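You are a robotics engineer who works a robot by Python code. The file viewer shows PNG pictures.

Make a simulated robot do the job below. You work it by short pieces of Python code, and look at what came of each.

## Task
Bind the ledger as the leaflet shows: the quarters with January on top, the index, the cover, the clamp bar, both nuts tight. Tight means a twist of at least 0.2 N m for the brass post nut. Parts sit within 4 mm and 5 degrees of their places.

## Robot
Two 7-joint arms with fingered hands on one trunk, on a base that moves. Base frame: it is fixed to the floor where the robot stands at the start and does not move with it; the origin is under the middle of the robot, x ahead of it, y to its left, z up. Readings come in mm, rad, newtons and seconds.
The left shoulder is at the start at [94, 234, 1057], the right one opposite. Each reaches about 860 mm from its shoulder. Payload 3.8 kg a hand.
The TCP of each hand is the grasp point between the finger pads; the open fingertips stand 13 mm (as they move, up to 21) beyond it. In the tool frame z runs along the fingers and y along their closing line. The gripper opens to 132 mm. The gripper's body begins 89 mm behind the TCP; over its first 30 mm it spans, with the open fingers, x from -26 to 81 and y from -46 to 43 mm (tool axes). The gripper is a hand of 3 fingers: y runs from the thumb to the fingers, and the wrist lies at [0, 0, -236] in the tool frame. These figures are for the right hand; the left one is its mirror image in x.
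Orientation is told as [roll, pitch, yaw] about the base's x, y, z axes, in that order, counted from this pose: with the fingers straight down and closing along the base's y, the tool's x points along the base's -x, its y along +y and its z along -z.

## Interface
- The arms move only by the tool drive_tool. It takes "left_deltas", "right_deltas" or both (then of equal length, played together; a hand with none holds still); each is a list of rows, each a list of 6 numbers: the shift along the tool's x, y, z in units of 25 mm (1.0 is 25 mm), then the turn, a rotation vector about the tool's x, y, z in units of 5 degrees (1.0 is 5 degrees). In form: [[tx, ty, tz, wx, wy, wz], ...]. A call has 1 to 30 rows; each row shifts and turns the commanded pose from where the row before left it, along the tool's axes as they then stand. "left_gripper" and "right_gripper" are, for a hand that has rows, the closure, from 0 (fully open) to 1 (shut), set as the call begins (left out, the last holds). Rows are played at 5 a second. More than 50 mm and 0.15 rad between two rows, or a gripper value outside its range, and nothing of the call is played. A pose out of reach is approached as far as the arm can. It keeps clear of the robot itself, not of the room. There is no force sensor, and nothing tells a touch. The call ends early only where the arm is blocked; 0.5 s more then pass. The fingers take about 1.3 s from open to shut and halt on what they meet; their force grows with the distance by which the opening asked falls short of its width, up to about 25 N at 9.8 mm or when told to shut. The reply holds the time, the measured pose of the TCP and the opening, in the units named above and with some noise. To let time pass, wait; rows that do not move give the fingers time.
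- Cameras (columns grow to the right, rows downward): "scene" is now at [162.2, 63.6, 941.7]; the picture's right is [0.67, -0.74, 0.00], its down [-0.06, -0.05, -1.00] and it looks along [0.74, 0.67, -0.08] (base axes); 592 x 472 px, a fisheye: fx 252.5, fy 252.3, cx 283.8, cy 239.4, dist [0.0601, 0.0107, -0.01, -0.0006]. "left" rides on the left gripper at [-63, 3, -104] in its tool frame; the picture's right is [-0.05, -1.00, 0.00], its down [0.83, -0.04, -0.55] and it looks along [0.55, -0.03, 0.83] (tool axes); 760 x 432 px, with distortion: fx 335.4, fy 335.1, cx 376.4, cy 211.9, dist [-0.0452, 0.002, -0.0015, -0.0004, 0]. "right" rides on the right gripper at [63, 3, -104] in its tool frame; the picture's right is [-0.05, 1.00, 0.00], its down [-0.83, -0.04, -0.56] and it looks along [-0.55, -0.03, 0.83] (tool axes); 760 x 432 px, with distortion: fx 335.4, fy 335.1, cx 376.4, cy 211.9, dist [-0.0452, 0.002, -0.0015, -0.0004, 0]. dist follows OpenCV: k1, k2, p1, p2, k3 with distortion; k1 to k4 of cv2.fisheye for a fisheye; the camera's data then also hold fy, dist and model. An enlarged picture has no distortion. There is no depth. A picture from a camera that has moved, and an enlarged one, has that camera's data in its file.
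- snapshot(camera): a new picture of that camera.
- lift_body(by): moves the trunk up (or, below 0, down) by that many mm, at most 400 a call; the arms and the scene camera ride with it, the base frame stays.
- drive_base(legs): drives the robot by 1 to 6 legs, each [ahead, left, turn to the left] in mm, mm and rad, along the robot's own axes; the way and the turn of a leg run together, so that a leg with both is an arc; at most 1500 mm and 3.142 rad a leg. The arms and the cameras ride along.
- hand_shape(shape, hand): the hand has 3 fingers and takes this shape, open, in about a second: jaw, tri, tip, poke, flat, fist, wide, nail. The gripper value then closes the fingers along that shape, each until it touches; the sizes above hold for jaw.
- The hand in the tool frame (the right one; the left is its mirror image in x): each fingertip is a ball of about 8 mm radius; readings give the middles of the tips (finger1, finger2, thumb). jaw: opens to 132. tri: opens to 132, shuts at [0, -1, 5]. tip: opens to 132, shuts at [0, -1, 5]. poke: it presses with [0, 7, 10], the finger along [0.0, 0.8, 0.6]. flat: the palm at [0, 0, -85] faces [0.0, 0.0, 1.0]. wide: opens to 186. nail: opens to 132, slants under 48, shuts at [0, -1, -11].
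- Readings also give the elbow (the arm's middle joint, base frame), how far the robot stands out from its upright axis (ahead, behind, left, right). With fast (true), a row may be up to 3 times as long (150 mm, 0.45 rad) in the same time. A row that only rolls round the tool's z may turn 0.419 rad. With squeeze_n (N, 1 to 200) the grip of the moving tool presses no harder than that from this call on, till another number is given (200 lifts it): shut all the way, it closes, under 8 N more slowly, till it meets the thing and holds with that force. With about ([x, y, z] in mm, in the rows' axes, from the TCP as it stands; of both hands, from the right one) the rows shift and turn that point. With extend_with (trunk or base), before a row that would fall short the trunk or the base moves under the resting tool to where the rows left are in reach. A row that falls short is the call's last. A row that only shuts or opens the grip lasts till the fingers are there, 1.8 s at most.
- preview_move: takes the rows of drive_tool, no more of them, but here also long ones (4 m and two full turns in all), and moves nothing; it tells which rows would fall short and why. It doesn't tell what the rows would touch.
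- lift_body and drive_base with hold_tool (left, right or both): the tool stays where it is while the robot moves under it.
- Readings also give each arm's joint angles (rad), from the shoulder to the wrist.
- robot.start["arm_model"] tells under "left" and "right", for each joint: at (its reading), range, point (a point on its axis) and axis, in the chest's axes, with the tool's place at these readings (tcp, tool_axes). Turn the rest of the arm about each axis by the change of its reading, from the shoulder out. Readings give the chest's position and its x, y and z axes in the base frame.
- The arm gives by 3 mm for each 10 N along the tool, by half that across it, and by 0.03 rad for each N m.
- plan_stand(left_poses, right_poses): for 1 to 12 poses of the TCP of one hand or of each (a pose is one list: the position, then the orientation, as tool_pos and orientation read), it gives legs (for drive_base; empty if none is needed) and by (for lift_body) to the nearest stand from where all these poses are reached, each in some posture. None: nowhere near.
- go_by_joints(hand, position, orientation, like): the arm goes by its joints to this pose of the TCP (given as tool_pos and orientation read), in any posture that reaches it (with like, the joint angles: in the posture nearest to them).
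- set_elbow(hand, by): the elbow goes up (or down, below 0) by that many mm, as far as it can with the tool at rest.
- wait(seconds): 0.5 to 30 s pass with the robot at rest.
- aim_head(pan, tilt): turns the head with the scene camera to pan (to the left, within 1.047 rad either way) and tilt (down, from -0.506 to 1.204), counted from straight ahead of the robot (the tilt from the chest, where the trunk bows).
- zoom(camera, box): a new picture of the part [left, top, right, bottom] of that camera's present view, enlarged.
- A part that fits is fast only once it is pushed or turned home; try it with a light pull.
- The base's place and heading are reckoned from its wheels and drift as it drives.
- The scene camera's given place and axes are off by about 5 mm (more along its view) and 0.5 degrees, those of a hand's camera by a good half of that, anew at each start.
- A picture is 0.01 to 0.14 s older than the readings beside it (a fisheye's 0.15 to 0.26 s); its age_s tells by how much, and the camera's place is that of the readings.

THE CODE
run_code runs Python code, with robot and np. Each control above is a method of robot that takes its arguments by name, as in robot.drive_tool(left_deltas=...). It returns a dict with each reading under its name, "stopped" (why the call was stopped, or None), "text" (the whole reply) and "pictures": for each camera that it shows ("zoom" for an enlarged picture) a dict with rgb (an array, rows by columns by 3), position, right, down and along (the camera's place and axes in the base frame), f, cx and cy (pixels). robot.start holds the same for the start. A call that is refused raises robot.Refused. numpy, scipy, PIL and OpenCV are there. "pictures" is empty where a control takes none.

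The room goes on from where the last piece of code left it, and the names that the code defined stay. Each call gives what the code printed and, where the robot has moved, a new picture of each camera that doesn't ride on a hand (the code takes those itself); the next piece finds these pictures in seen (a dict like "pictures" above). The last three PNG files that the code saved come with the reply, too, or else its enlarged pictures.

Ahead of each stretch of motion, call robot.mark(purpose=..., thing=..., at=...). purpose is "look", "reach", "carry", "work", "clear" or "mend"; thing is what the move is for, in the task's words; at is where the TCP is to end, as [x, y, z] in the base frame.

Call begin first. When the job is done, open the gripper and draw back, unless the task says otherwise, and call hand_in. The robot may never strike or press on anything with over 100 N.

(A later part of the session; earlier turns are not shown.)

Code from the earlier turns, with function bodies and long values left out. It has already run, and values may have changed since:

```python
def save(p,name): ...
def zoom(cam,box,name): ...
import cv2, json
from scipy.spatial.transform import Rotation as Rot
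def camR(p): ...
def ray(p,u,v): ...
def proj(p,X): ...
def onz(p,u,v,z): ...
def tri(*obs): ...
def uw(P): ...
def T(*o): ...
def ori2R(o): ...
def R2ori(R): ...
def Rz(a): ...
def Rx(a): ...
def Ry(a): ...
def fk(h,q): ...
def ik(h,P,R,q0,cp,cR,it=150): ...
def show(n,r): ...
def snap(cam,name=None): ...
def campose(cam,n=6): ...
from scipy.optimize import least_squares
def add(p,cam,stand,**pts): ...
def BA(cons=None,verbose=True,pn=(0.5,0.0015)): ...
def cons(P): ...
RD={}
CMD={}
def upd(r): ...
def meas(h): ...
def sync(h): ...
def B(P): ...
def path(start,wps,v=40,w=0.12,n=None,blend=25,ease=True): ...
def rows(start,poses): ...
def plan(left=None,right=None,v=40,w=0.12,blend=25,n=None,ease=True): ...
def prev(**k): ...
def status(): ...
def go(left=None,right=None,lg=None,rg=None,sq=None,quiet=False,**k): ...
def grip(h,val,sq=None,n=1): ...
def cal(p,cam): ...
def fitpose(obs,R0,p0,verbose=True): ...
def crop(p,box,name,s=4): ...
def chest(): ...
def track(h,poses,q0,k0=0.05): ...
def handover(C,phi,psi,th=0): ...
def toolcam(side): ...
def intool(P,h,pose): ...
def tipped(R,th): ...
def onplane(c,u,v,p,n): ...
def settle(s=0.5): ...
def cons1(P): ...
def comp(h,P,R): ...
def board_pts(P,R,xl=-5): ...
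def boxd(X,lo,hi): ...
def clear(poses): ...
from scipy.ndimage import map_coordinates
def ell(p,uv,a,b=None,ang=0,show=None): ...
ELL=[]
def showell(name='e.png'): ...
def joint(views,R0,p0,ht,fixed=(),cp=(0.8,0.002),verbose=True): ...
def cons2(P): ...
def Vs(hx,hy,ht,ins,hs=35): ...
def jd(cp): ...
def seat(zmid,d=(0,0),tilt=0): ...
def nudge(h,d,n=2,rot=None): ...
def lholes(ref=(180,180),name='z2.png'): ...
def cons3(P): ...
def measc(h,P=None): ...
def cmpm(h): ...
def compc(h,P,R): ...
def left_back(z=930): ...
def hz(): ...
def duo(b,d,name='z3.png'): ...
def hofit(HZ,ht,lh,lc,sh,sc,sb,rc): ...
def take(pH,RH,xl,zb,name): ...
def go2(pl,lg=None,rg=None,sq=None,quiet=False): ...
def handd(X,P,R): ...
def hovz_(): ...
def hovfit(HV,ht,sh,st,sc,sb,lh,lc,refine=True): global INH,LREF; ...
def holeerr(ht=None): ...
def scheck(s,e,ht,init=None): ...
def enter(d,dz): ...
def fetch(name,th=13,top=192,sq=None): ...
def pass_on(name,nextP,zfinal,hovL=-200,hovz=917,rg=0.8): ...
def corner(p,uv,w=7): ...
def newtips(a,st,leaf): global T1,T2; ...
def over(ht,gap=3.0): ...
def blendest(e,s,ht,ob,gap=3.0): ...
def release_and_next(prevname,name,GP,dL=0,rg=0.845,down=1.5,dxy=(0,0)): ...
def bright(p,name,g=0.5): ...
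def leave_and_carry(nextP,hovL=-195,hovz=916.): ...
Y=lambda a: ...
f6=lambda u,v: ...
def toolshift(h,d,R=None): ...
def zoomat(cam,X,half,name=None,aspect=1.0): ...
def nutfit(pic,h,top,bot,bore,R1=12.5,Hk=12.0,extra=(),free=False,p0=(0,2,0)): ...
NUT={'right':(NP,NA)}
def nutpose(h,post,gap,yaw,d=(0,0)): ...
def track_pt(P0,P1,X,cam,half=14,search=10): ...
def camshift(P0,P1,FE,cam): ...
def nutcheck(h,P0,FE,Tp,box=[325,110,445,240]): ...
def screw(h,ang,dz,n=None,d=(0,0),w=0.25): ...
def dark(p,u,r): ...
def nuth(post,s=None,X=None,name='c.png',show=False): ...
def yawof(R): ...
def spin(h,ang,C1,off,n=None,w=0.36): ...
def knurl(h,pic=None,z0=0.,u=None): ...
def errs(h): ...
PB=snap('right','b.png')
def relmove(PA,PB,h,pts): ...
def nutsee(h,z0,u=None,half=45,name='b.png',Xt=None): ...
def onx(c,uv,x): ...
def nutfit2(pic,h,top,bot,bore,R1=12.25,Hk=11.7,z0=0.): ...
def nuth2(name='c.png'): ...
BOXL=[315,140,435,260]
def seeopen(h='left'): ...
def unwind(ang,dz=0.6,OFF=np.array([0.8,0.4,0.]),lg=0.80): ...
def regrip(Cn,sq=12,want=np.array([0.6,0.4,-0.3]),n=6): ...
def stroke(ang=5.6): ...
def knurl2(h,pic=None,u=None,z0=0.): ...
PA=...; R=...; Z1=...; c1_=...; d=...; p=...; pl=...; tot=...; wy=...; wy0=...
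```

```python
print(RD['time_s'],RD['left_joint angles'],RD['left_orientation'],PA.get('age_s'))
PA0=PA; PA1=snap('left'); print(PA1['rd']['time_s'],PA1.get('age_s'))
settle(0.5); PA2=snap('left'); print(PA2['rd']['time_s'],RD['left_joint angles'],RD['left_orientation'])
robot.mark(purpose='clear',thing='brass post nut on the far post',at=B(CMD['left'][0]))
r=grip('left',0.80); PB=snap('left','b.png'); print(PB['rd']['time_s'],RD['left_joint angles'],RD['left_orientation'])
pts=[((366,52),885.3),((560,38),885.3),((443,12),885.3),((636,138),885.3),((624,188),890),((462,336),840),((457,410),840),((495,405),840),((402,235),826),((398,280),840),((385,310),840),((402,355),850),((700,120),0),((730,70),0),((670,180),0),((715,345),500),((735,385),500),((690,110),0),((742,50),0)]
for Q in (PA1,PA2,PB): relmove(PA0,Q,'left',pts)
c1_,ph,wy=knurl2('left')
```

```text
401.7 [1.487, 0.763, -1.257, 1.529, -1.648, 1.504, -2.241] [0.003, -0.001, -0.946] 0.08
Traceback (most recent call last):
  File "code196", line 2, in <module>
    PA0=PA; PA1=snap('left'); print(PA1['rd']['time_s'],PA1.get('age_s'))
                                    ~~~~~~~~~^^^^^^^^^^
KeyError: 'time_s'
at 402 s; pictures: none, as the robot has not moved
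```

```python
print(PA1.get('age_s'))
settle(0.5); PA2=snap('left'); print(RD['time_s'],RD['left_joint angles'],RD['left_orientation'])
robot.mark(purpose='clear',thing='brass post nut on the far post',at=B(CMD['left'][0]))
r=grip('left',0.80); PB=snap('left','b.png'); print(RD['time_s'],RD['left_joint angles'],RD['left_orientation'])
pts=[((366,52),885.3),((560,38),885.3),((443,12),885.3),((636,138),885.3),((624,188),890),((462,336),840),((457,410),840),((495,405),840),((402,235),826),((398,280),840),((385,310),840),((402,355),850),((700,120),0),((730,70),0),((670,180),0),((715,345),500),((735,385),500),((690,110),0),((742,50),0)]
for Q in (PA1,PA2,PB): relmove(PA0,Q,'left',pts)
c1_,ph,wy=knurl2('left')
```

```text
0.08
402.2 [1.489, 0.761, -1.258, 1.529, -1.648, 1.506, -2.244] [0.001, 0.001, -0.953]
left opening 36.2 [[-11.7, 27.7, 6.4], [12.2, 27.0, 6.4], [-0.4, -27.0, 3.7]] None
403.6 [1.487, 0.761, -1.258, 1.529, -1.648, 1.506, -2.246] [0.0, 0.002, -0.951]
[[366.    52.    -0.04   0.02   2.78]
 [560.    38.     0.04   0.02   5.66]
 [443.    12.     0.03   0.05   3.87]
 [636.   138.     0.08  -0.14   8.07]
 [624.   188.     0.22   0.45   9.02]
 [462.   336.     0.62   0.33   6.25]
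 [457.   410.     0.24  -0.2    8.69]
 [495.   405.     0.08  -0.12   7.49]
 [402.   235.     0.05  -0.03   8.22]
 [398.   280.     0.02   0.22   8.73]
 [385.   310.     0.22   0.05   2.85]
 [402.   355.    -0.03  -0.26   6.43]
 [700.   120.    -0.02   0.     8.27]
 [730.    70.     0.03   0.01   8.83]
 [670.   180.     0.07  -0.03   8.81]
 [715.   345.    -0.14   0.29   8.24]
 [735.   385.     0.41  -0.41   8.9 ]
 [690.   110.    -0.02   0.02   8.88]
 [742.    50.     0.06  -0.01   8.47]]
shift [ 0.01 -0.01 -0.03] turn deg [-0.004  0.003 -0.011] rms 0.18
[[366.    52.    -1.81   4.18   1.38]
 [560.    38.    -2.28   2.86   3.47]
 [443.    12.    -2.32   4.06   1.65]
 [636.   138.    -1.23   1.6    5.86]
 [624.   188.    -0.86   1.67   5.4 ]
 [462.   336.     1.83   0.26   4.81]
 [457.   410.     1.71  -0.08   5.18]
 [495.   405.    -0.19  -0.06   6.95]
 [402.   235.     0.43   1.27   5.22]
 [398.   280.     0.55   1.59   7.97]
 [385.   310.     0.9    1.17   2.23]
 [402.   355.     0.93   0.52   5.01]
 [700.   120.     1.04  -2.18   5.25]
 [730.    70.     0.9   -2.45   5.53]
 [670.   180.     1.3   -1.8    5.58]
 [715.   345.     1.86  -1.4    6.11]
 [735.   385.     2.61  -2.2    7.6 ]
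 [690.   110.     0.9   -2.09   5.25]
 [742.    50.     0.89  -2.58   5.1 ]]
shift [-0.74 -1.37 -0.31] turn deg [ 0.081  0.034 -0.379] rms 0.34
[[366.    52.    -3.56   1.51   2.34]
 [560.    38.    -3.55   0.21   4.71]
 [443.    12.    -3.84   1.18   2.13]
 [636.   138.    -2.22  -0.63   7.83]
 [624.   188.    -1.65  -0.17   8.18]
 [462.   336.     0.98  -0.35   7.35]
 [457.   410.     1.2   -0.94   7.4 ]
 [495.   405.    11.5  -10.8   27.94]
 [402.   235.    20.37 -16.93  21.14]
 [398.   280.    -0.24   0.25   6.08]
 [385.   310.    -0.15   0.34   2.05]
 [402.   355.     0.34  -0.58   7.87]
 [700.   120.     0.42  -2.67   7.6 ]
 [730.    70.     0.28  -3.     8.  ]
 [670.   180.     0.72  -2.36   7.84]
 [715.   345.     1.02  -1.74   8.78]
 [735.   385.     2.25  -2.99  11.32]
 [690.   110.     0.28  -2.61   8.58]
 [742.    50.     0.28  -3.17   7.42]]
shift [-1.05 -0.6  -0.11] turn deg [ 0.104  0.098 -0.395] rms 4.98
centre [ 4.16  2.79 -0.09] phase 3.19 room (mod 15) 3.81 fit 0.8
at 404 s; pictures: scene, b.png
```

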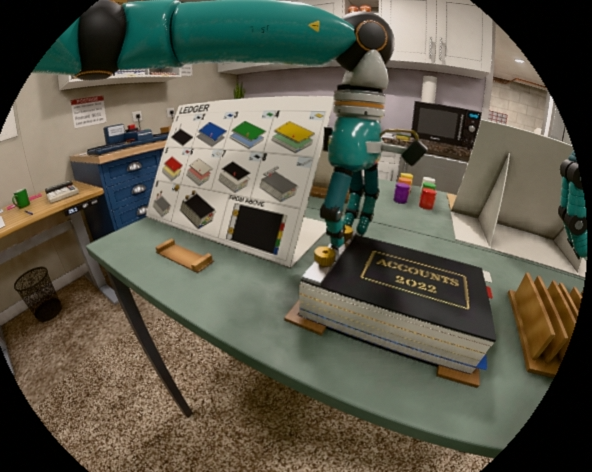

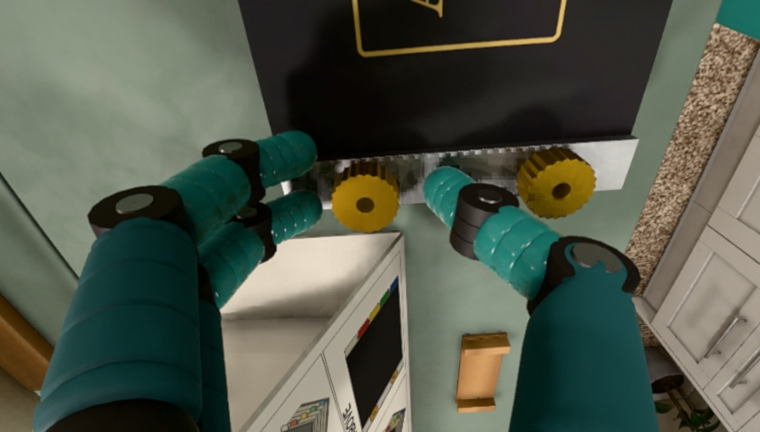

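```python
cB=cal(PB,'left'); n2=onz(cB,*ell(PB,(366,204),9,8),905.9); n1=onz(cB,*ell(PB,(563,190),8,8),905.9); ELL.clear(); print(n1.round(1),n2.round(1),(n1-n2).round(1))
p,R=CMD['left']; C2c=p+R@np.array([4.16,2.79,-0.09]); C1c=C2c+(n1-n2); y0=yawof(R); print(C2c.round(1),y0)
y1=-0.35; pe=C1c-Y(y1)@np.array([1.0,0.6,4.0])
pl=path(CMD['left'],[(p+[0,0,32],R),((p+pe)/2+[0,0,40],Y((y0+y1)/2)),(pe+[0,0,28],Y(y1)),(pe,Y(y1))],v=22,w=0.135,blend=14)
print(len(pl),np.array([x[0] for x in pl]).round(0).tolist())
r=robot.preview_move(left_deltas=rows(CMD['left'],pl)); print(r['text'][:200])
```

```text
[436.8 -69.8 905.9] [506.3 -70.1 905.9] [-69.5   0.3   0. ]
[504.1 -68.6 906. ] -1.7100000000000004
15 [[501.0, -72.0, 914.0], [501.0, -72.0, 930.0], [497.0, -72.0, 939.0], [491.0, -72.0, 941.0], [484.0, -72.0, 943.0], [478.0, -71.0, 945.0], [472.0, -71.0, 947.0], [465.0, -71.0, 947.0], [459.0, -70.0, 945.0], [453.0, -70.0, 943.0], [447.0, -70.0, 941.0], [440.0, -69.0, 940.0], [436.0, -69.0, 933.0], [435.0, -69.0, 918.0], [435.0, -69.0, 910.0]]
every row is in reach
left fingertips at the last pose, as now bent (base frame): [[366.0, 279.0, 903.0], [344.0, 270.0, 903.0], [376.0, 225.0, 905.0]]
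at 404 s; pictures: scene
```

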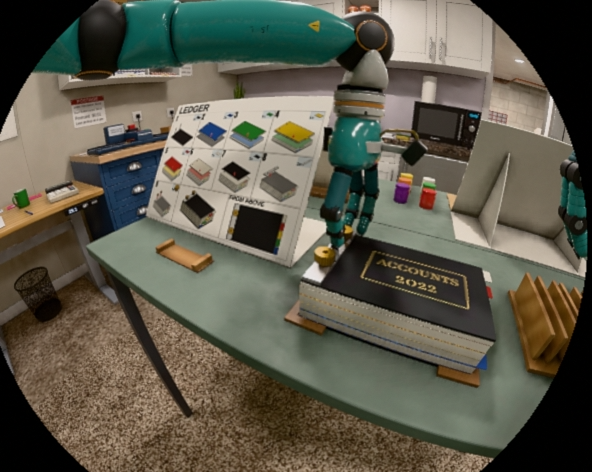

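```python
robot.mark(purpose='reach',thing='brass post nut on the near post (check tight)',at=B(pe))
go2({'left':pl},lg=0.775); Cn=nutsee('left',4.); PL=snap('left','a.png')
```

```text
t 407.0 rows 15
left [436.8 -69.1 909. ] err [ 1.5  0.1 -1. ] [ 0.2  -0.13 -0.17] open 40.6 q [1.433, 0.869, -1.227, 1.84, -1.67, 1.529, -0.698]
right [ 396.6 -328.5 1005.4] err [-3.4  1.5  5.4] [-0.21  0.39 -0.23] open 40.5 q [1.709, 1.084, -1.318, 2.051, 1.758, -1.506, -0.005]
nut top in tool [-0.28 -0.05  2.55] bore px [395.5 226.1] W [436.3 -69.6 906.6]
at 407 s; pictures: scene, b.png, a.png
```

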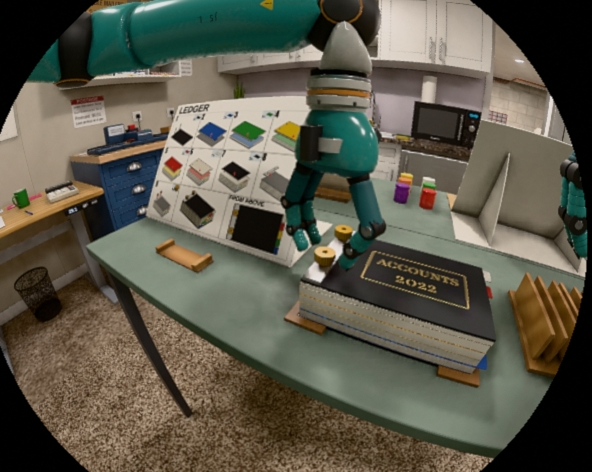

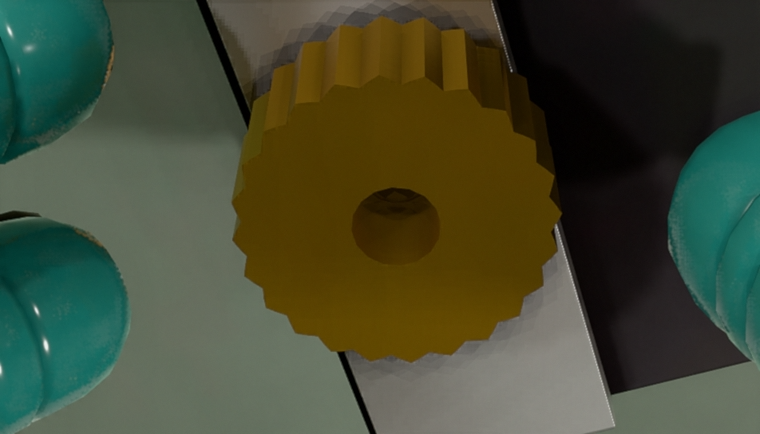

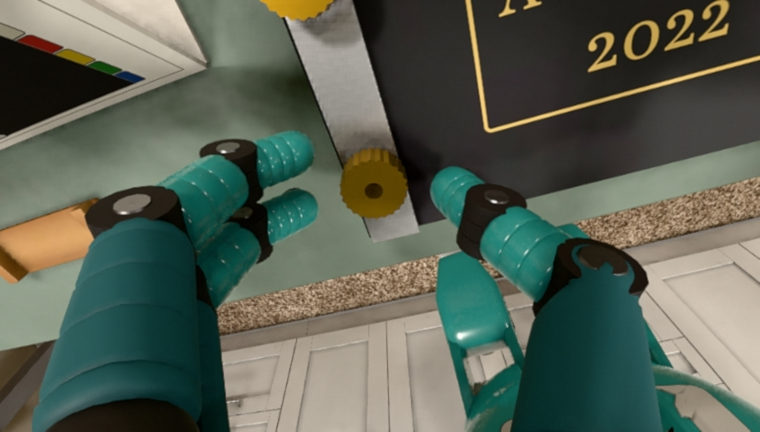

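```python
NUT['left']=(Cn.copy(),np.array([0,0,1.])); c_,ph,wyA=knurl2('left')
p,R=CMD['left']; p1=p+R@(Cn-np.array([0.7,0.8,-0.4]))
robot.mark(purpose='work',thing='brass post nut on the near post (check tight)',at=B(p1))
go2({'left':[(p1,R)]*8},lg=1.0,sq=200,quiet=True); print(RD['left_fingertips'],*errs('left'))
NUT['left']=(np.array([1.5,1.0,0.]),np.array([0,0,1.])); c1_,ph,wy0=knurl2('left'); tot=(wyA-wy0+7.5)%15-7.5; print('on closing',round(tot,1))
for i in range(5):
    NUT['left']=(np.array([c1_[0],c1_[1],0.]),np.array([0,0,1.]))
    pl=screw('left',-0.19,-0.05,n=2); go2({'left':pl},quiet=True); PA=snap('left','a.png')
    print(RD['left_fingertips'],*errs('left'),RD['left_joint angles'][6])
    Z1=zoom('left',BOXL,'b.png'); c1_,ph,wy=knurl2('left',Z1); dw=(wy0-wy+2.5)%15-2.5; tot+=dw; print('nut turned',round(dw,1),'of 10.9; total',round(tot,1)); wy0=wy
    if (dw<1.5 and i>0) or abs(c1_[0])>6.5: break
```

```text
centre [ 0.01 -0.11  2.99] phase 6.49 room (mod 15) 3.14 fit 0.8
[[-11.4, 12.0, 5.1], [11.6, 15.8, 6.5], [0.3, -18.9, 3.3]] [ 0.9 -1.2 -1.1] [ 0.18 -0.19 -0.29]
centre [2.45 0.95 1.07] phase 7.2 room (mod 15) 2.52 fit 0.74
on closing 0.6
[[-12.5, 10.7, 4.1], [11.7, 14.8, 4.5], [-0.2, -16.8, 4.4]] [ 0.8 -1.2 -1. ] [ 0.28 -0.1  -0.  ] -0.883
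b.png 3.61 times; it has an f, cx and cy of its own (434, 760, 3) 1209.5 384.8 260.1
centre [2.83 1.09 1.73] phase 12.08 room (mod 15) 2.04 fit 0.7
nut turned 0.5 of 10.9; total 1.1
[[-12.5, 10.7, 4.1], [11.7, 14.8, 4.5], [-0.2, -16.8, 4.4]] [ 2.  -1.6 -1.1] [ 0.38 -0.26  0.11] -1.07
b.png 3.61 times; it has an f, cx and cy of its own (434, 760, 3) 1209.5 384.8 260.1
centre [2.56 0.82 0.81] phase 8.66 room (mod 15) 9.58 fit 0.7
nut turned 7.5 of 10.9; total 8.6
[[-12.5, 10.7, 4.1], [11.6, 14.8, 5.5], [-0.2, -16.8, 4.4]] [ 2.  -2.  -2.2] [ 0.54 -0.23  0.51] -1.246
b.png 3.61 times; it has an f, cx and cy of its own (434, 760, 3) 1209.5 384.8 260.1
centre [2.25 0.98 0.77] phase 6.65 room (mod 15) 1.15 fit 0.68
nut turned 8.4 of 10.9; total 17.0
[[-12.5, 10.7, 4.1], [11.6, 14.8, 5.5], [-0.2, -16.8, 4.4]] [ 2.  -1.6 -2. ] [ 0.21 -0.15  0.34] -1.44
b.png 3.61 times; it has an f, cx and cy of its own (434, 760, 3) 1209.5 384.8 260.1
centre [2.63 0.81 1.92] phase 4.43 room (mod 15) 7.5 fit 0.68
nut turned 8.7 of 10.9; total 25.6
[[-12.5, 10.7, 4.1], [11.6, 14.8, 5.5], [-0.2, -16.8, 4.4]] [ 2.  -1.3  0. ] [ 0.27 -0.1   0.34] -1.63
b.png 3.61 times; it has an f, cx and cy of its own (434, 760, 3) 1209.5 384.8 260.1
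centre [2.17 0.73 1.21] phase 3.05 room (mod 15) 12.76 fit 0.68
nut turned 9.7 of 10.9; total 35.4
at 413 s; pictures: scene, a.png, b.png
```

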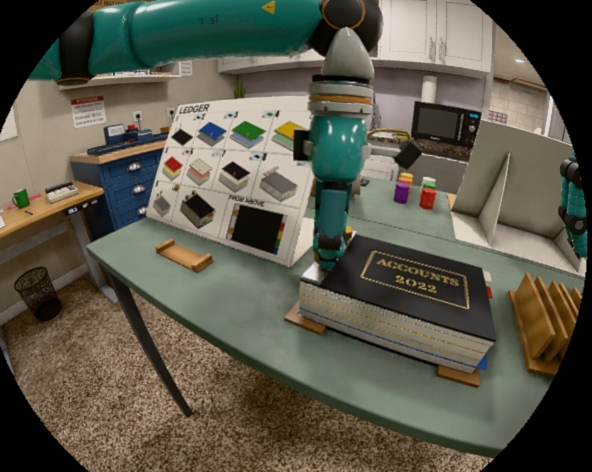

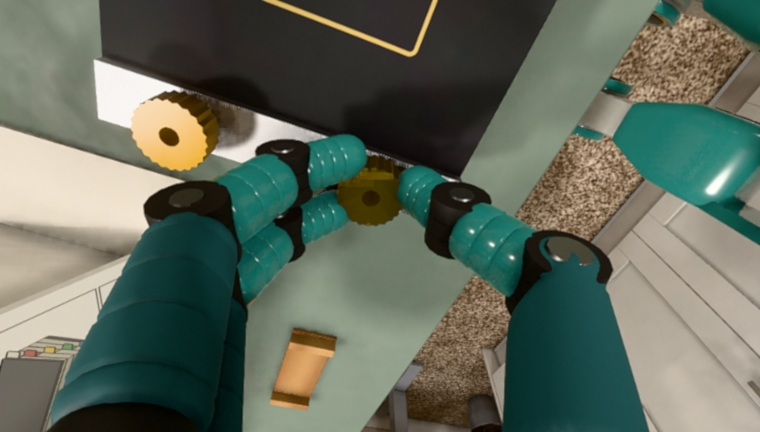

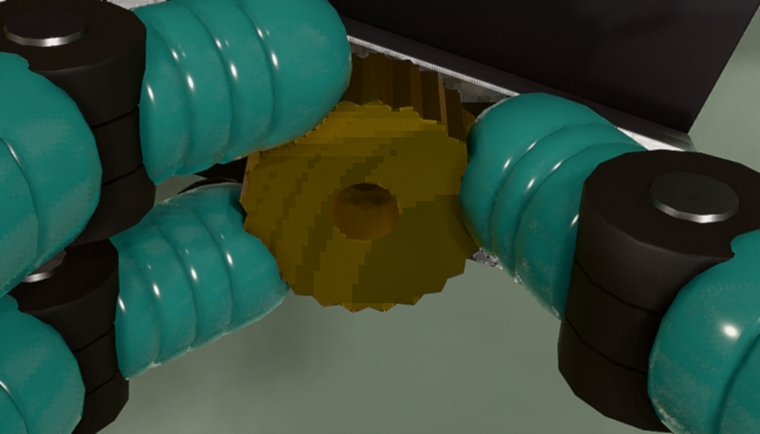

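```python
PA0=PA; print(RD['time_s'],RD['left_joint angles'],RD['left_orientation'],PA.get('age_s'))
settle(0.5); PA2=snap('left'); print(RD['time_s'],RD['left_joint angles'],RD['left_orientation'],RD['left_fingertips'])
def relmove2(PA,PB,h,pts):
    cA=cal(PA,h); g=lambda P: cv2.cvtColor(np.asarray(P['rgb']).astype(np.uint8),cv2.COLOR_RGB2GRAY)
    p0=np.array([p for p,z in pts],np.float32).reshape(-1,1,2); p1,st,er=cv2.calcOpticalFlowPyrLK(g(PA),g(PB),p0,None,winSize=(19,19),maxLevel=1)
    X=np.array([onz(cA,*p,z) for p,z in pts])
    def f(x):
        d=dict(cA); d['position']=cA['position']+x[:3]; d['right'],d['down'],d['along']=(Rot.from_rotvec(x[3:]).as_matrix()@camR(cA)).T
        return (proj(d,X)-p1[:,0]).ravel()
    s_=least_squares(f,np.zeros(6),x_scale=[1,1,1,.005,.005,.005],loss='cauchy',f_scale=0.3); a=np.degrees(s_.x[3:])
    print('shift',s_.x[:3].round(2),'turn deg',a.round(3),'median res',np.median(np.abs(s_.fun)).round(2),'=> N m',round(-np.radians(a[2])/0.03,2)); return a[2]
pts1=[((414,53),885.3),((94,60),890),((169,136),906),((295,329),840),((335,335),840),((272,402),840),((307,408),840),((690,50),0),((560,200),0),((520,225),0),((450,350),0),((440,390),0),((660,80),0),((590,165),0),((40,352),850),((68,343),850)]
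relmove2(PA0,PA2,'left',pts1); knurl2('left')
```

```text
413.0 [1.45, 0.866, -1.255, 1.838, -1.665, 1.51, -1.63] [0.003, 0.004, -0.536] 0.103
413.5 [1.45, 0.866, -1.255, 1.838, -1.665, 1.51, -1.628] [0.005, 0.004, -0.536] [[-12.5, 10.7, 4.1], [11.6, 14.8, 5.5], [-0.2, -16.8, 4.4]]
shift [-0.65 -0.16  0.13] turn deg [-0.006 -0.024 -0.576] median res 0.08 => N m 0.34
centre [2.31 0.73 1.35] phase 4.51 room (mod 15) 11.37 fit 0.68
at 413 s; pictures: scene, 1009_zoom.png
```

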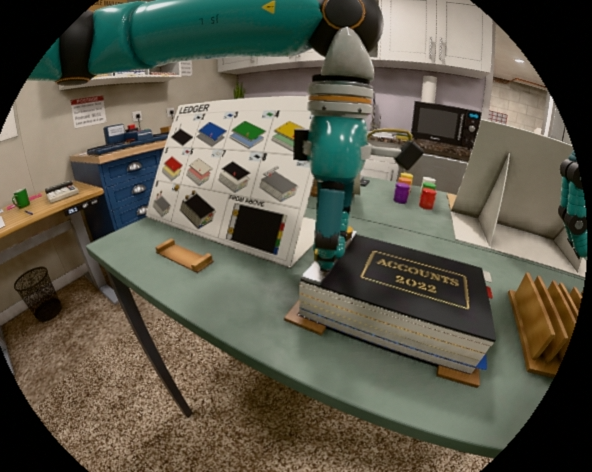

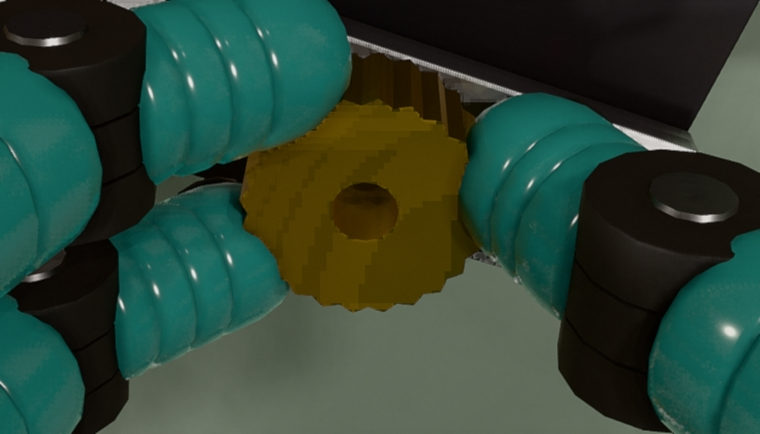

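```python
c1_,ph,wy0=knurl2('left'); tot=36.8
for i in range(5):
    NUT['left']=(np.array([c1_[0]-0.6*c1_[2],c1_[1],0.]),np.array([0,0,1.]))
    pl=screw('left',-0.2,-0.1,n=2); go2({'left':pl+[pl[-1]]},quiet=True); PA=snap('left','a.png')
    print(RD['left_fingertips'],*errs('left'),RD['left_joint angles'][6])
    Z1=zoom('left',BOXL,'b.png'); c1_,ph,wy=knurl2('left',Z1); dw=(wy0-wy+2.)%15-2.; tot+=dw; print('nut turned',round(dw,1),'of 11.5; total',round(tot,1)); wy0=wy
    if dw<2 or abs(c1_[0])>6.5: break
```

```text
centre [2.33 0.78 1.33] phase 4.01 room (mod 15) 11.87 fit 0.68
[[-12.5, 5.1, 3.0], [12.1, 17.1, 5.6], [0.0, -15.9, 4.1]] [ 2.4 -3.1 -0.4] [ 0.04 -0.63 -0.23] -1.831
b.png 3.61 times; it has an f, cx and cy of its own (434, 760, 3) 1209.5 384.8 260.1
centre [4.94 0.93 1.46] phase 9.04 room (mod 15) 9.76 fit 0.67
nut turned 2.1 of 11.5; total 38.9
[[-12.0, 0.7, 1.5], [12.4, 18.7, 6.2], [-0.7, -14.7, 2.9]] [ 1.7 -5.4  0.3] [-0.17 -0.44 -0.4 ] -2.032
b.png 3.61 times; it has an f, cx and cy of its own (434, 760, 3) 1209.5 384.8 260.1
centre [8.18 1.65 3.53] phase 13.61 room (mod 15) 8.65 fit 0.62
nut turned 1.1 of 11.5; total 40.0
at 415 s; pictures: scene, a.png, b.png
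```

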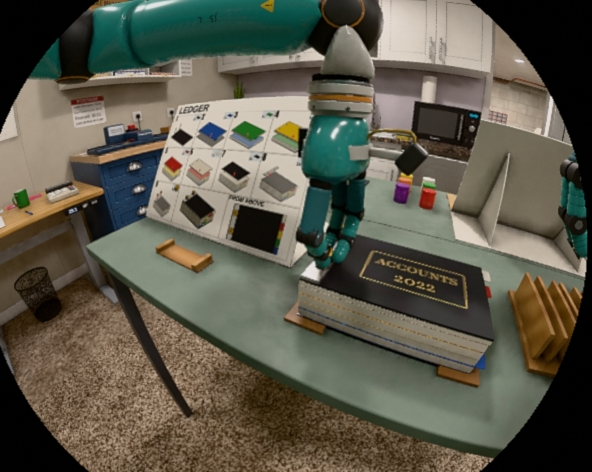

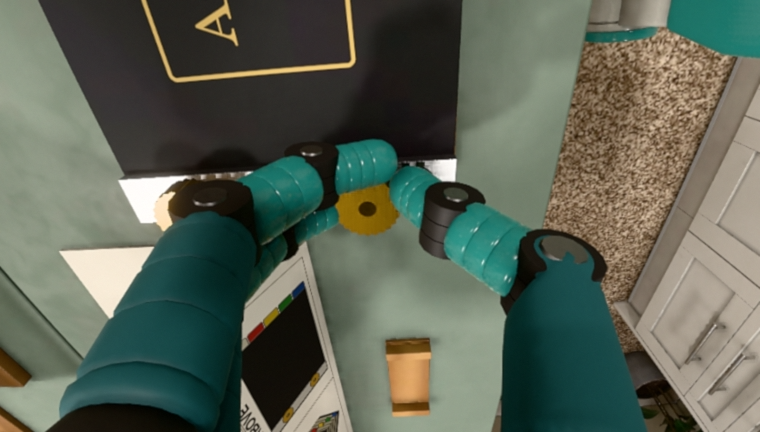

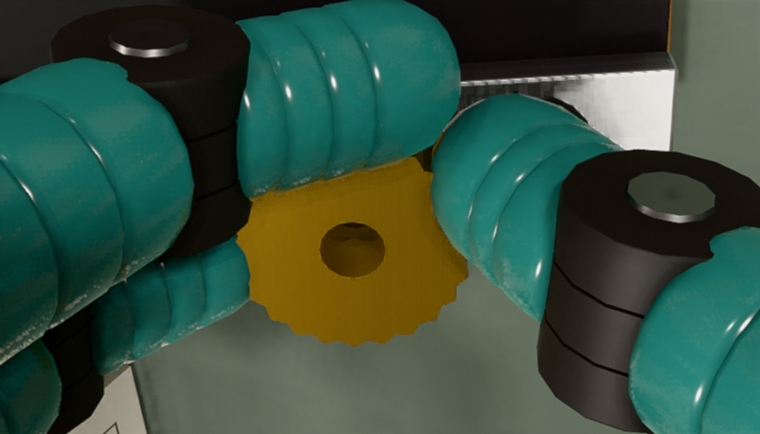

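```python
robot.mark(purpose='clear',thing='brass post nut on the near post',at=B(CMD['left'][0]))
r=grip('left',0.775); print(*errs('left')); PB=snap('left','a.png')
NUT['left']=(np.array([5.5,1.5,1.5]),np.array([0,0,1.])); c1_,ph,wy=knurl2('left')
sB=zoomat('scene',np.array([470,-70.5,905.]),26,'c.png')
```

```text
left opening 42.8 [[-11.9, 29.3, 5.6], [11.6, 28.9, 5.6], [0.1, -29.8, 4.0]] None
[ 1.6 -1.8  1. ] [ 0.02 -0.29 -0.17]
centre [3.54 1.79 1.96] phase 12.48 room (mod 15) 9.9 fit 0.8
at 417 s; pictures: scene, a.png, c.png
```

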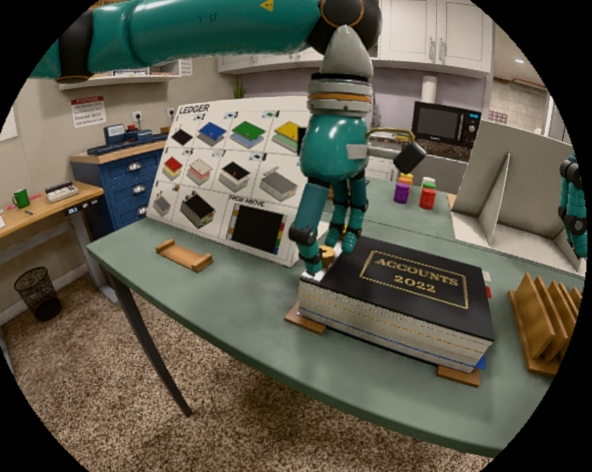

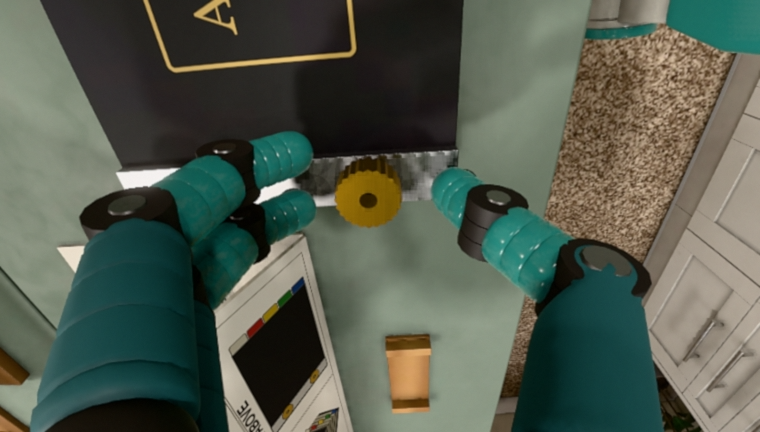

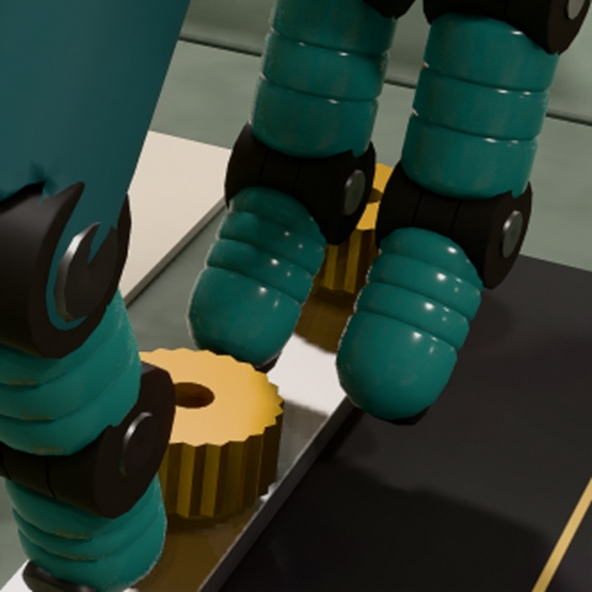

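```python
p,R=CMD['left']; C1c=p+R@np.array([3.54,1.79,1.96]); C2c=C1c+[69.8,-0.8,1.0]; y0=yawof(R); print(C2c.round(1),y0)
y1=-0.35; pe=C2c-Y(y1)@np.array([0.2,0.6,3.0])
pl=path(CMD['left'],[(p+[0,0,32],R),((p+pe)/2+[0,0,40],Y((y0+y1)/2)),(pe+[0,0,28],Y(y1)),(pe,Y(y1))],v=22,w=0.135,blend=14)
r=robot.preview_move(left_deltas=rows(CMD['left'],pl)); print(len(pl),r['text'][:60])
if r['text'].startswith('every row'):
    robot.mark(purpose='reach',thing='brass post nut on the far post (tighten)',at=B(pe))
    go2({'left':pl+[pl[-1]]}); NUT['left']=(np.array([0.2,0.6,3.]),np.array([0,0,1.])); Cn=nutsee('left',3.); c_,ph,wyA=knurl2('left',u=None); PL=snap('left','a.png')
```

```text
[504.5 -68.5 905.6] -1.7000000000000002
15 every row is in reach
left fingertips at the last pose, as n
t 420.2 rows 16
left [506.4 -69.6 908. ] err [ 1.9 -0.4 -0.6] [ 0.23 -0.03 -0.23] open 42.6 q [1.484, 0.766, -1.241, 1.517, -1.649, 1.52, -0.908]
right [ 396.7 -328.6 1005.4] err [-3.3  1.4  5.4] [-0.16  0.38 -0.17] open 40.5 q [1.709, 1.084, -1.318, 2.051, 1.758, -1.506, -0.005]
nut top in tool [-1.51  0.98  2.29] bore px [382.3 208.1] W [507.2 -69.  905.3]
centre [-0.89  0.86  3.45] phase 5.93 room (mod 15) 3.9 fit 0.79
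at 420 s; pictures: scene, b.png, a.png
```

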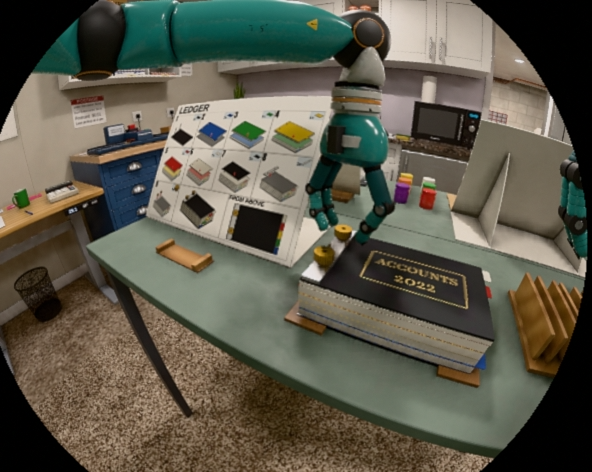

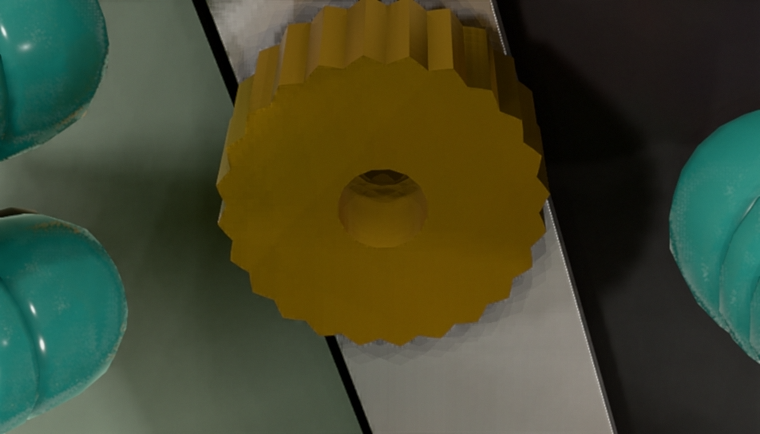

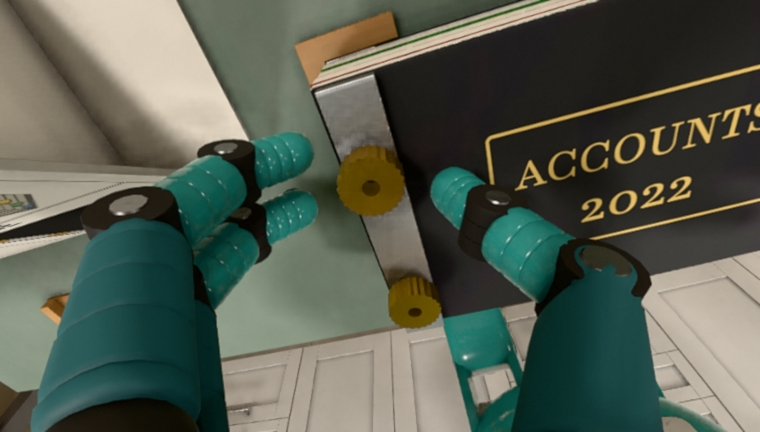

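```python
p,R=CMD['left']; p1=p+R@(Cn-np.array([0.3,0.8,-0.6]))
robot.mark(purpose='work',thing='brass post nut on the far post (tighten)',at=B(p1))
go2({'left':[(p1,R)]*11},lg=1.0,sq=200,quiet=True); print(RD['left_fingertips'],RD['left_opening'],*errs('left'))
NUT['left']=(np.array([1.0,1.0,0.]),np.array([0,0,1.])); c1_,ph,wy0=knurl2('left'); tot=(wyA-wy0+7.5)%15-7.5; print('on closing',round(tot,1))
for i in range(7):
    NUT['left']=(np.array([c1_[0]-0.6*c1_[2],c1_[1],0.]),np.array([0,0,1.]))
    pl=screw('left',-0.19,-0.08,n=2); go2({'left':pl},quiet=True); PA=snap('left','a.png')
    print(RD['left_fingertips'],*errs('left'),RD['left_joint angles'][6])
    Z1=zoom('left',BOXL,'b.png'); c1_,ph,wy=knurl2('left',Z1); dw=(wy0-wy+2.5)%15-2.5; tot+=dw; print('nut turned',round(dw,1),'of 10.9; total',round(tot,1)); wy0=wy
    if (dw<2 and i>0) or abs(c1_[0]-0.6*c1_[2])>4.8: break
```

```text
[[-11.5, 13.7, 3.5], [12.1, 17.5, 4.2], [0.5, -16.7, 3.1]] 19.1 [ 0.7 -2.6 -0.7] [ 0.23 -0.03 -0.23]
centre [2.18 1.7  1.3 ] phase 6.1 room (mod 15) 3.54 fit 0.73
on closing 0.4
[[-12.2, 11.6, 4.1], [11.3, 16.5, 3.4], [0.5, -16.7, 3.1]] [ 0.8 -2.7 -0.2] [-0.03 -0.05 -0.06] -1.098
b.png 3.61 times; it has an f, cx and cy of its own (434, 760, 3) 1209.5 384.8 260.1
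centre [1.83 1.74 0.85] phase 10.68 room (mod 15) 3.35 fit 0.7
nut turned 0.2 of 10.9; total 0.5
[[-12.2, 11.6, 4.1], [11.3, 16.5, 3.4], [0.2, -15.6, 3.5]] [ 1.3 -1.5 -1.1] [-0.11 -0.13  0.23] -1.286
b.png 3.61 times; it has an f, cx and cy of its own (434, 760, 3) 1209.5 384.8 260.1
centre [1.76 1.41 0.35] phase 5.08 room (mod 15) 13.27 fit 0.72
nut turned 5.1 of 10.9; total 5.6
[[-12.2, 11.6, 4.1], [11.3, 16.5, 3.4], [0.2, -15.6, 3.5]] [ 1.3 -1.6 -0.7] [-0.06 -0.12  0.4 ] -1.468
b.png 3.61 times; it has an f, cx and cy of its own (434, 760, 3) 1209.5 384.8 260.1
centre [1.94 1.42 0.96] phase 3.1 room (mod 15) 4.68 fit 0.71
nut turned 8.6 of 10.9; total 14.2
[[-12.2, 11.6, 4.1], [11.3, 16.5, 3.4], [0.2, -15.6, 3.5]] [ 1.3 -1.5 -0.2] [ 0.05 -0.36  0.46] -1.651
b.png 3.61 times; it has an f, cx and cy of its own (434, 760, 3) 1209.5 384.8 260.1
centre [1.49 1.57 0.34] phase 1.74 room (mod 15) 10.11 fit 0.7
nut turned 9.6 of 10.9; total 23.8
[[-12.2, 11.6, 4.1], [11.3, 16.5, 3.4], [0.8, -17.8, 3.0]] [ 1.4 -1.4  0.1] [-0.12 -0.21  0.46] -1.845
b.png 3.61 times; it has an f, cx and cy of its own (434, 760, 3) 1209.5 384.8 260.1
centre [1.22 1.4  0.69] phase 14.0 room (mod 15) 2.0 fit 0.69
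nut turned 8.1 of 10.9; total 31.9
[[-12.1, 7.3, 3.1], [12.4, 16.6, 4.7], [0.8, -17.8, 3.0]] [ 1.5 -3.9  0.8] [-0.28 -0.14  0.46] -2.033
b.png 3.61 times; it has an f, cx and cy of its own (434, 760, 3) 1209.5 384.8 260.1
centre [3.89 1.08 0.39] phase 3.01 room (mod 15) 2.03 fit 0.71
nut turned -0.0 of 10.9; total 31.9
at 427 s; pictures: scene, a.png, b.png
```

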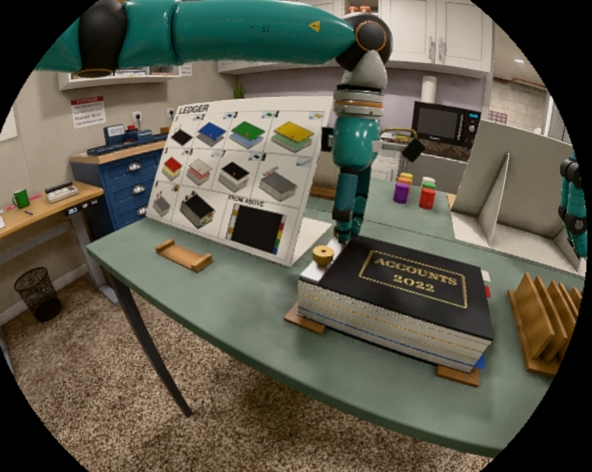

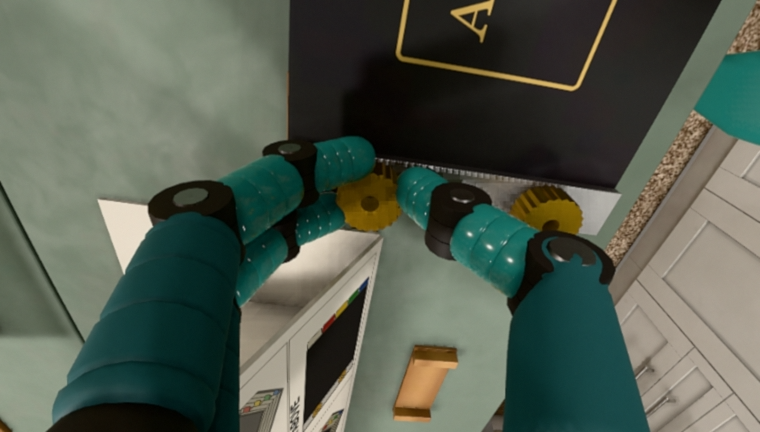

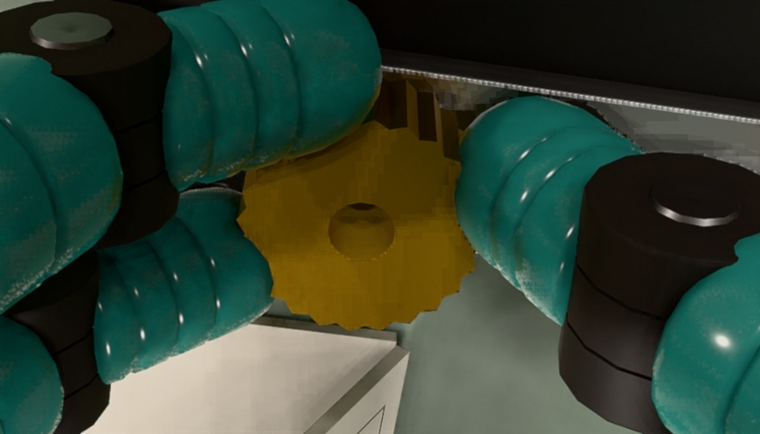

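```python
settle(0.5); PA2=snap('left'); print(*errs('left'),RD['left_fingertips'])
robot.mark(purpose='clear',thing='brass post nut on the far post',at=B(CMD['left'][0]))
r=grip('left',0.775); PB=snap('left','b.png'); print(*errs('left'))
pts2=[((398,58),885.3),((576,89),885.3),((470,20),885.3),((99,199),826),((413,346),840),((457,349),840),((395,414),840),((436,421),840),((365,282),840),((355,305),840),((320,380),870),((740,30),0),((720,60),0),((660,170),0),((630,225),0),((680,135),0),((660,400),400),((730,390),400),((10,282),820)]
relmove2(PA2,PB,'left',pts2); NUT['left']=(np.array([3.,1.2,0.5]),np.array([0,0,1.])); knurl2('left')
```

```text
[ 1.4 -4.   0.9] [-0.21 -0.19  0.23] [[-12.0, 8.0, 4.1], [12.1, 17.0, 5.5], [0.8, -17.8, 3.0]]
left opening 43.3 [[-12.6, 29.0, 4.7], [12.0, 29.8, 6.1], [0.4, -31.0, 3.6]] None
[ 2.6 -0.9 -0.5] [-0.16 -0.19  0.17]
shift [ 0.73  3.26 -0.19] turn deg [ 0.201  0.032 -0.201] median res 0.15 => N m 0.12
centre [0.78 0.04 1.2 ] phase 2.71 room (mod 15) 2.07 fit 0.76
at 430 s; pictures: scene, b.png
```

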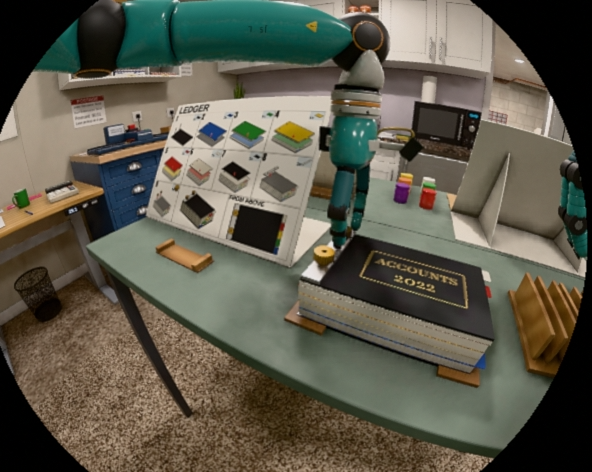

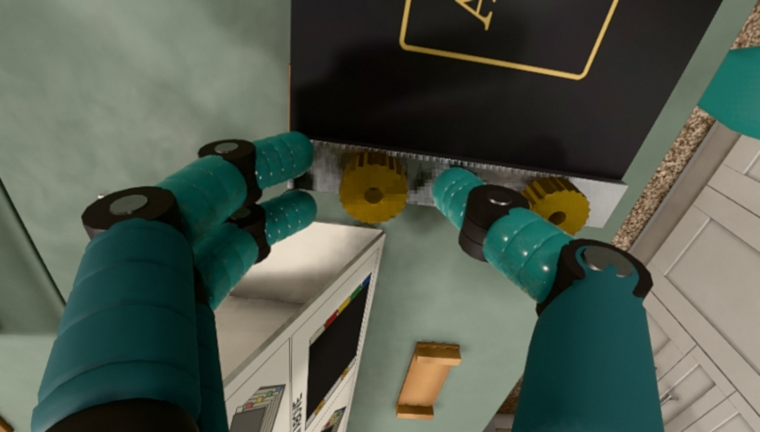

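```python
Cn=nutsee('left',0.5); c_,ph,wyA=knurl2('left')
p,R=CMD['left']; p1=p+R@(Cn-np.array([-0.2,0.9,-0.6]))
robot.mark(purpose='work',thing='brass post nut on the far post (check tight)',at=B(p1))
go2({'left':[(p1,R)]*11},lg=1.0,sq=200,quiet=True); print(RD['left_fingertips'],RD['left_opening'],*errs('left')); PS=[snap('left')]; YS=[yawof(CMD['left'][1])]
NUT['left']=(np.array([0.,1.0,0.]),np.array([0,0,1.])); c1_,ph,wy0=knurl2('left'); tot=(wyA-wy0+7.5)%15-7.5; print('on closing',round(tot,1))
for i in range(3):
    NUT['left']=(np.array([c1_[0]-0.6*c1_[2],c1_[1],0.]),np.array([0,0,1.]))
    pl=screw('left',-0.17,-0.05,n=2); go2({'left':pl+[pl[-1]]},quiet=True); PS.append(snap('left','a.png')); YS.append(yawof(CMD['left'][1]))
    print(RD['left_fingertips'],*errs('left'),RD['left_joint angles'][6])
    Z1=zoom('left',BOXL,'b.png'); c1_,ph,wy=knurl2('left',Z1); dw=(wy0-wy+2.5)%15-2.5; tot+=dw; print('nut turned',round(dw,1),'of 9.7; total',round(tot,1)); wy0=wy
    if abs(c1_[0]-0.6*c1_[2])>2.8: break
```

```text
nut top in tool [-0.29  0.07 -0.84] bore px [393.6 224.7] W [506.9 -67.7 905.9]
centre [0.76 0.04 1.16] phase 2.72 room (mod 15) 2.06 fit 0.76
[[-12.3, 13.3, 4.0], [11.6, 14.2, 5.8], [0.4, -17.9, 3.1]] 18.2 [ 2.4 -1.4 -0.1] [-0.16 -0.19  0.17]
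centre [1.69 1.01 1.58] phase 2.45 room (mod 15) 2.24 fit 0.74
on closing -0.2
[[-12.0, 11.8, 3.9], [11.6, 14.2, 5.8], [-0.2, -16.8, 3.3]] [ 1.3 -1.1 -0.5] [ 0.34 -0.09 -0.  ] -2.21
b.png 3.61 times; it has an f, cx and cy of its own (434, 760, 3) 1209.5 384.8 260.1
centre [0.81 1.36 0.02] phase 7.87 room (mod 15) 2.12 fit 0.7
nut turned 0.1 of 9.7; total -0.1
[[-11.3, 13.2, 3.7], [12.2, 15.2, 4.2], [-0.2, -16.8, 3.3]] [ 1.9 -0.5 -0.3] [ 0.21 -0.11  0.46] -2.372
b.png 3.61 times; it has an f, cx and cy of its own (434, 760, 3) 1209.5 384.8 260.1
centre [1.04 1.34 1.17] phase 13.02 room (mod 15) 2.61 fit 0.69
nut turned -0.5 of 9.7; total -0.5
[[-11.7, 13.5, 5.3], [12.3, 11.9, 3.4], [-0.2, -16.8, 3.3]] [ 2.4  3.  -0.7] [ 0.45 -0.26  0.52] -2.543
b.png 3.61 times; it has an f, cx and cy of its own (434, 760, 3) 1209.5 384.8 260.1
centre [-1.68  1.02 -0.1 ] phase 4.52 room (mod 15) 1.4 fit 0.69
nut turned 1.2 of 9.7; total 0.7
at 435 s; pictures: scene, a.png, b.png
```

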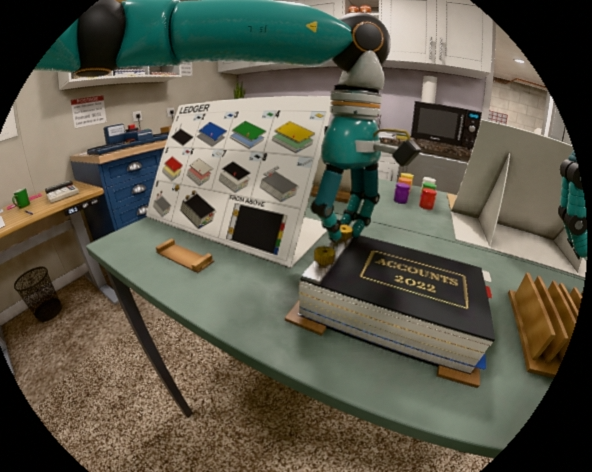

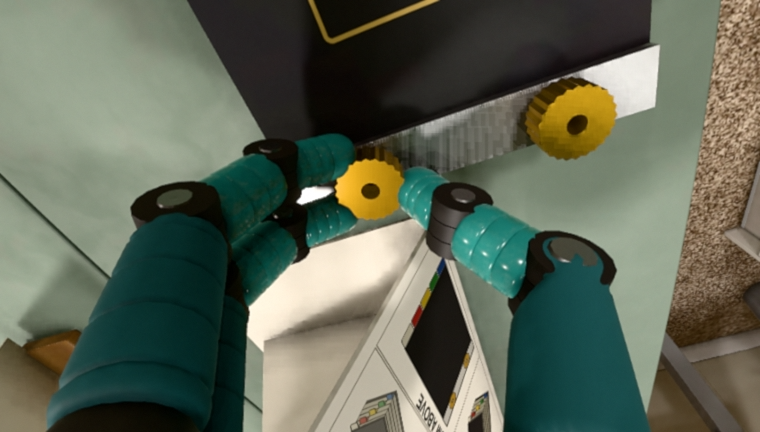

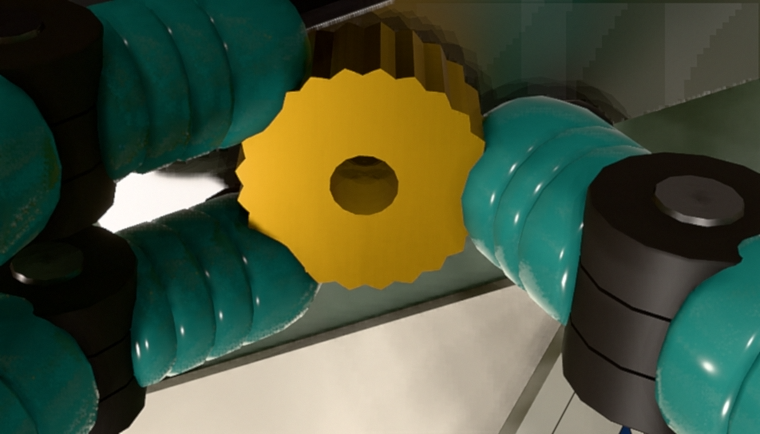

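```python
robot.mark(purpose='clear',thing='brass post nut on the far post',at=B(CMD['left'][0]))
r=grip('left',0.775); PB=snap('left','b.png'); print(*errs('left'))
pts3=[((330,40),885.3),((659,45),890),((657,106),890),((577,125),906),((28,345),840),((735,60),0),((745,120),0),((720,170),0),((705,230),0),((685,290),0),((730,235),100),((670,350),0),((735,330),0),((440,268),840),((465,345),840),((462,372),840),((378,402),900),((482,400),850),((430,408),900)]
relmove2(PS[-1],PB,'left',pts3); NUT['left']=(np.array([0.,1.2,0.5]),np.array([0,0,1.])); knurl2('left'); print([p_.get('age_s') for p_ in PS])
```

```text
left opening 43.4 [[-12.0, 27.7, 4.9], [12.8, 30.1, 5.1], [-0.5, -30.7, 3.9]] None
[ 2.1 -0.9 -0.3] [ 0.39 -0.24  0.06]
shift [-1.2  -1.76  0.1 ] turn deg [-0.08   0.065 -0.626] median res 0.09 => N m 0.36
centre [ 0.7   0.81 -0.21] phase 3.66 room (mod 15) 2.03 fit 0.8
[0.085, 0.105, 0.085, 0.082]
at 437 s; pictures: scene, b.png
```

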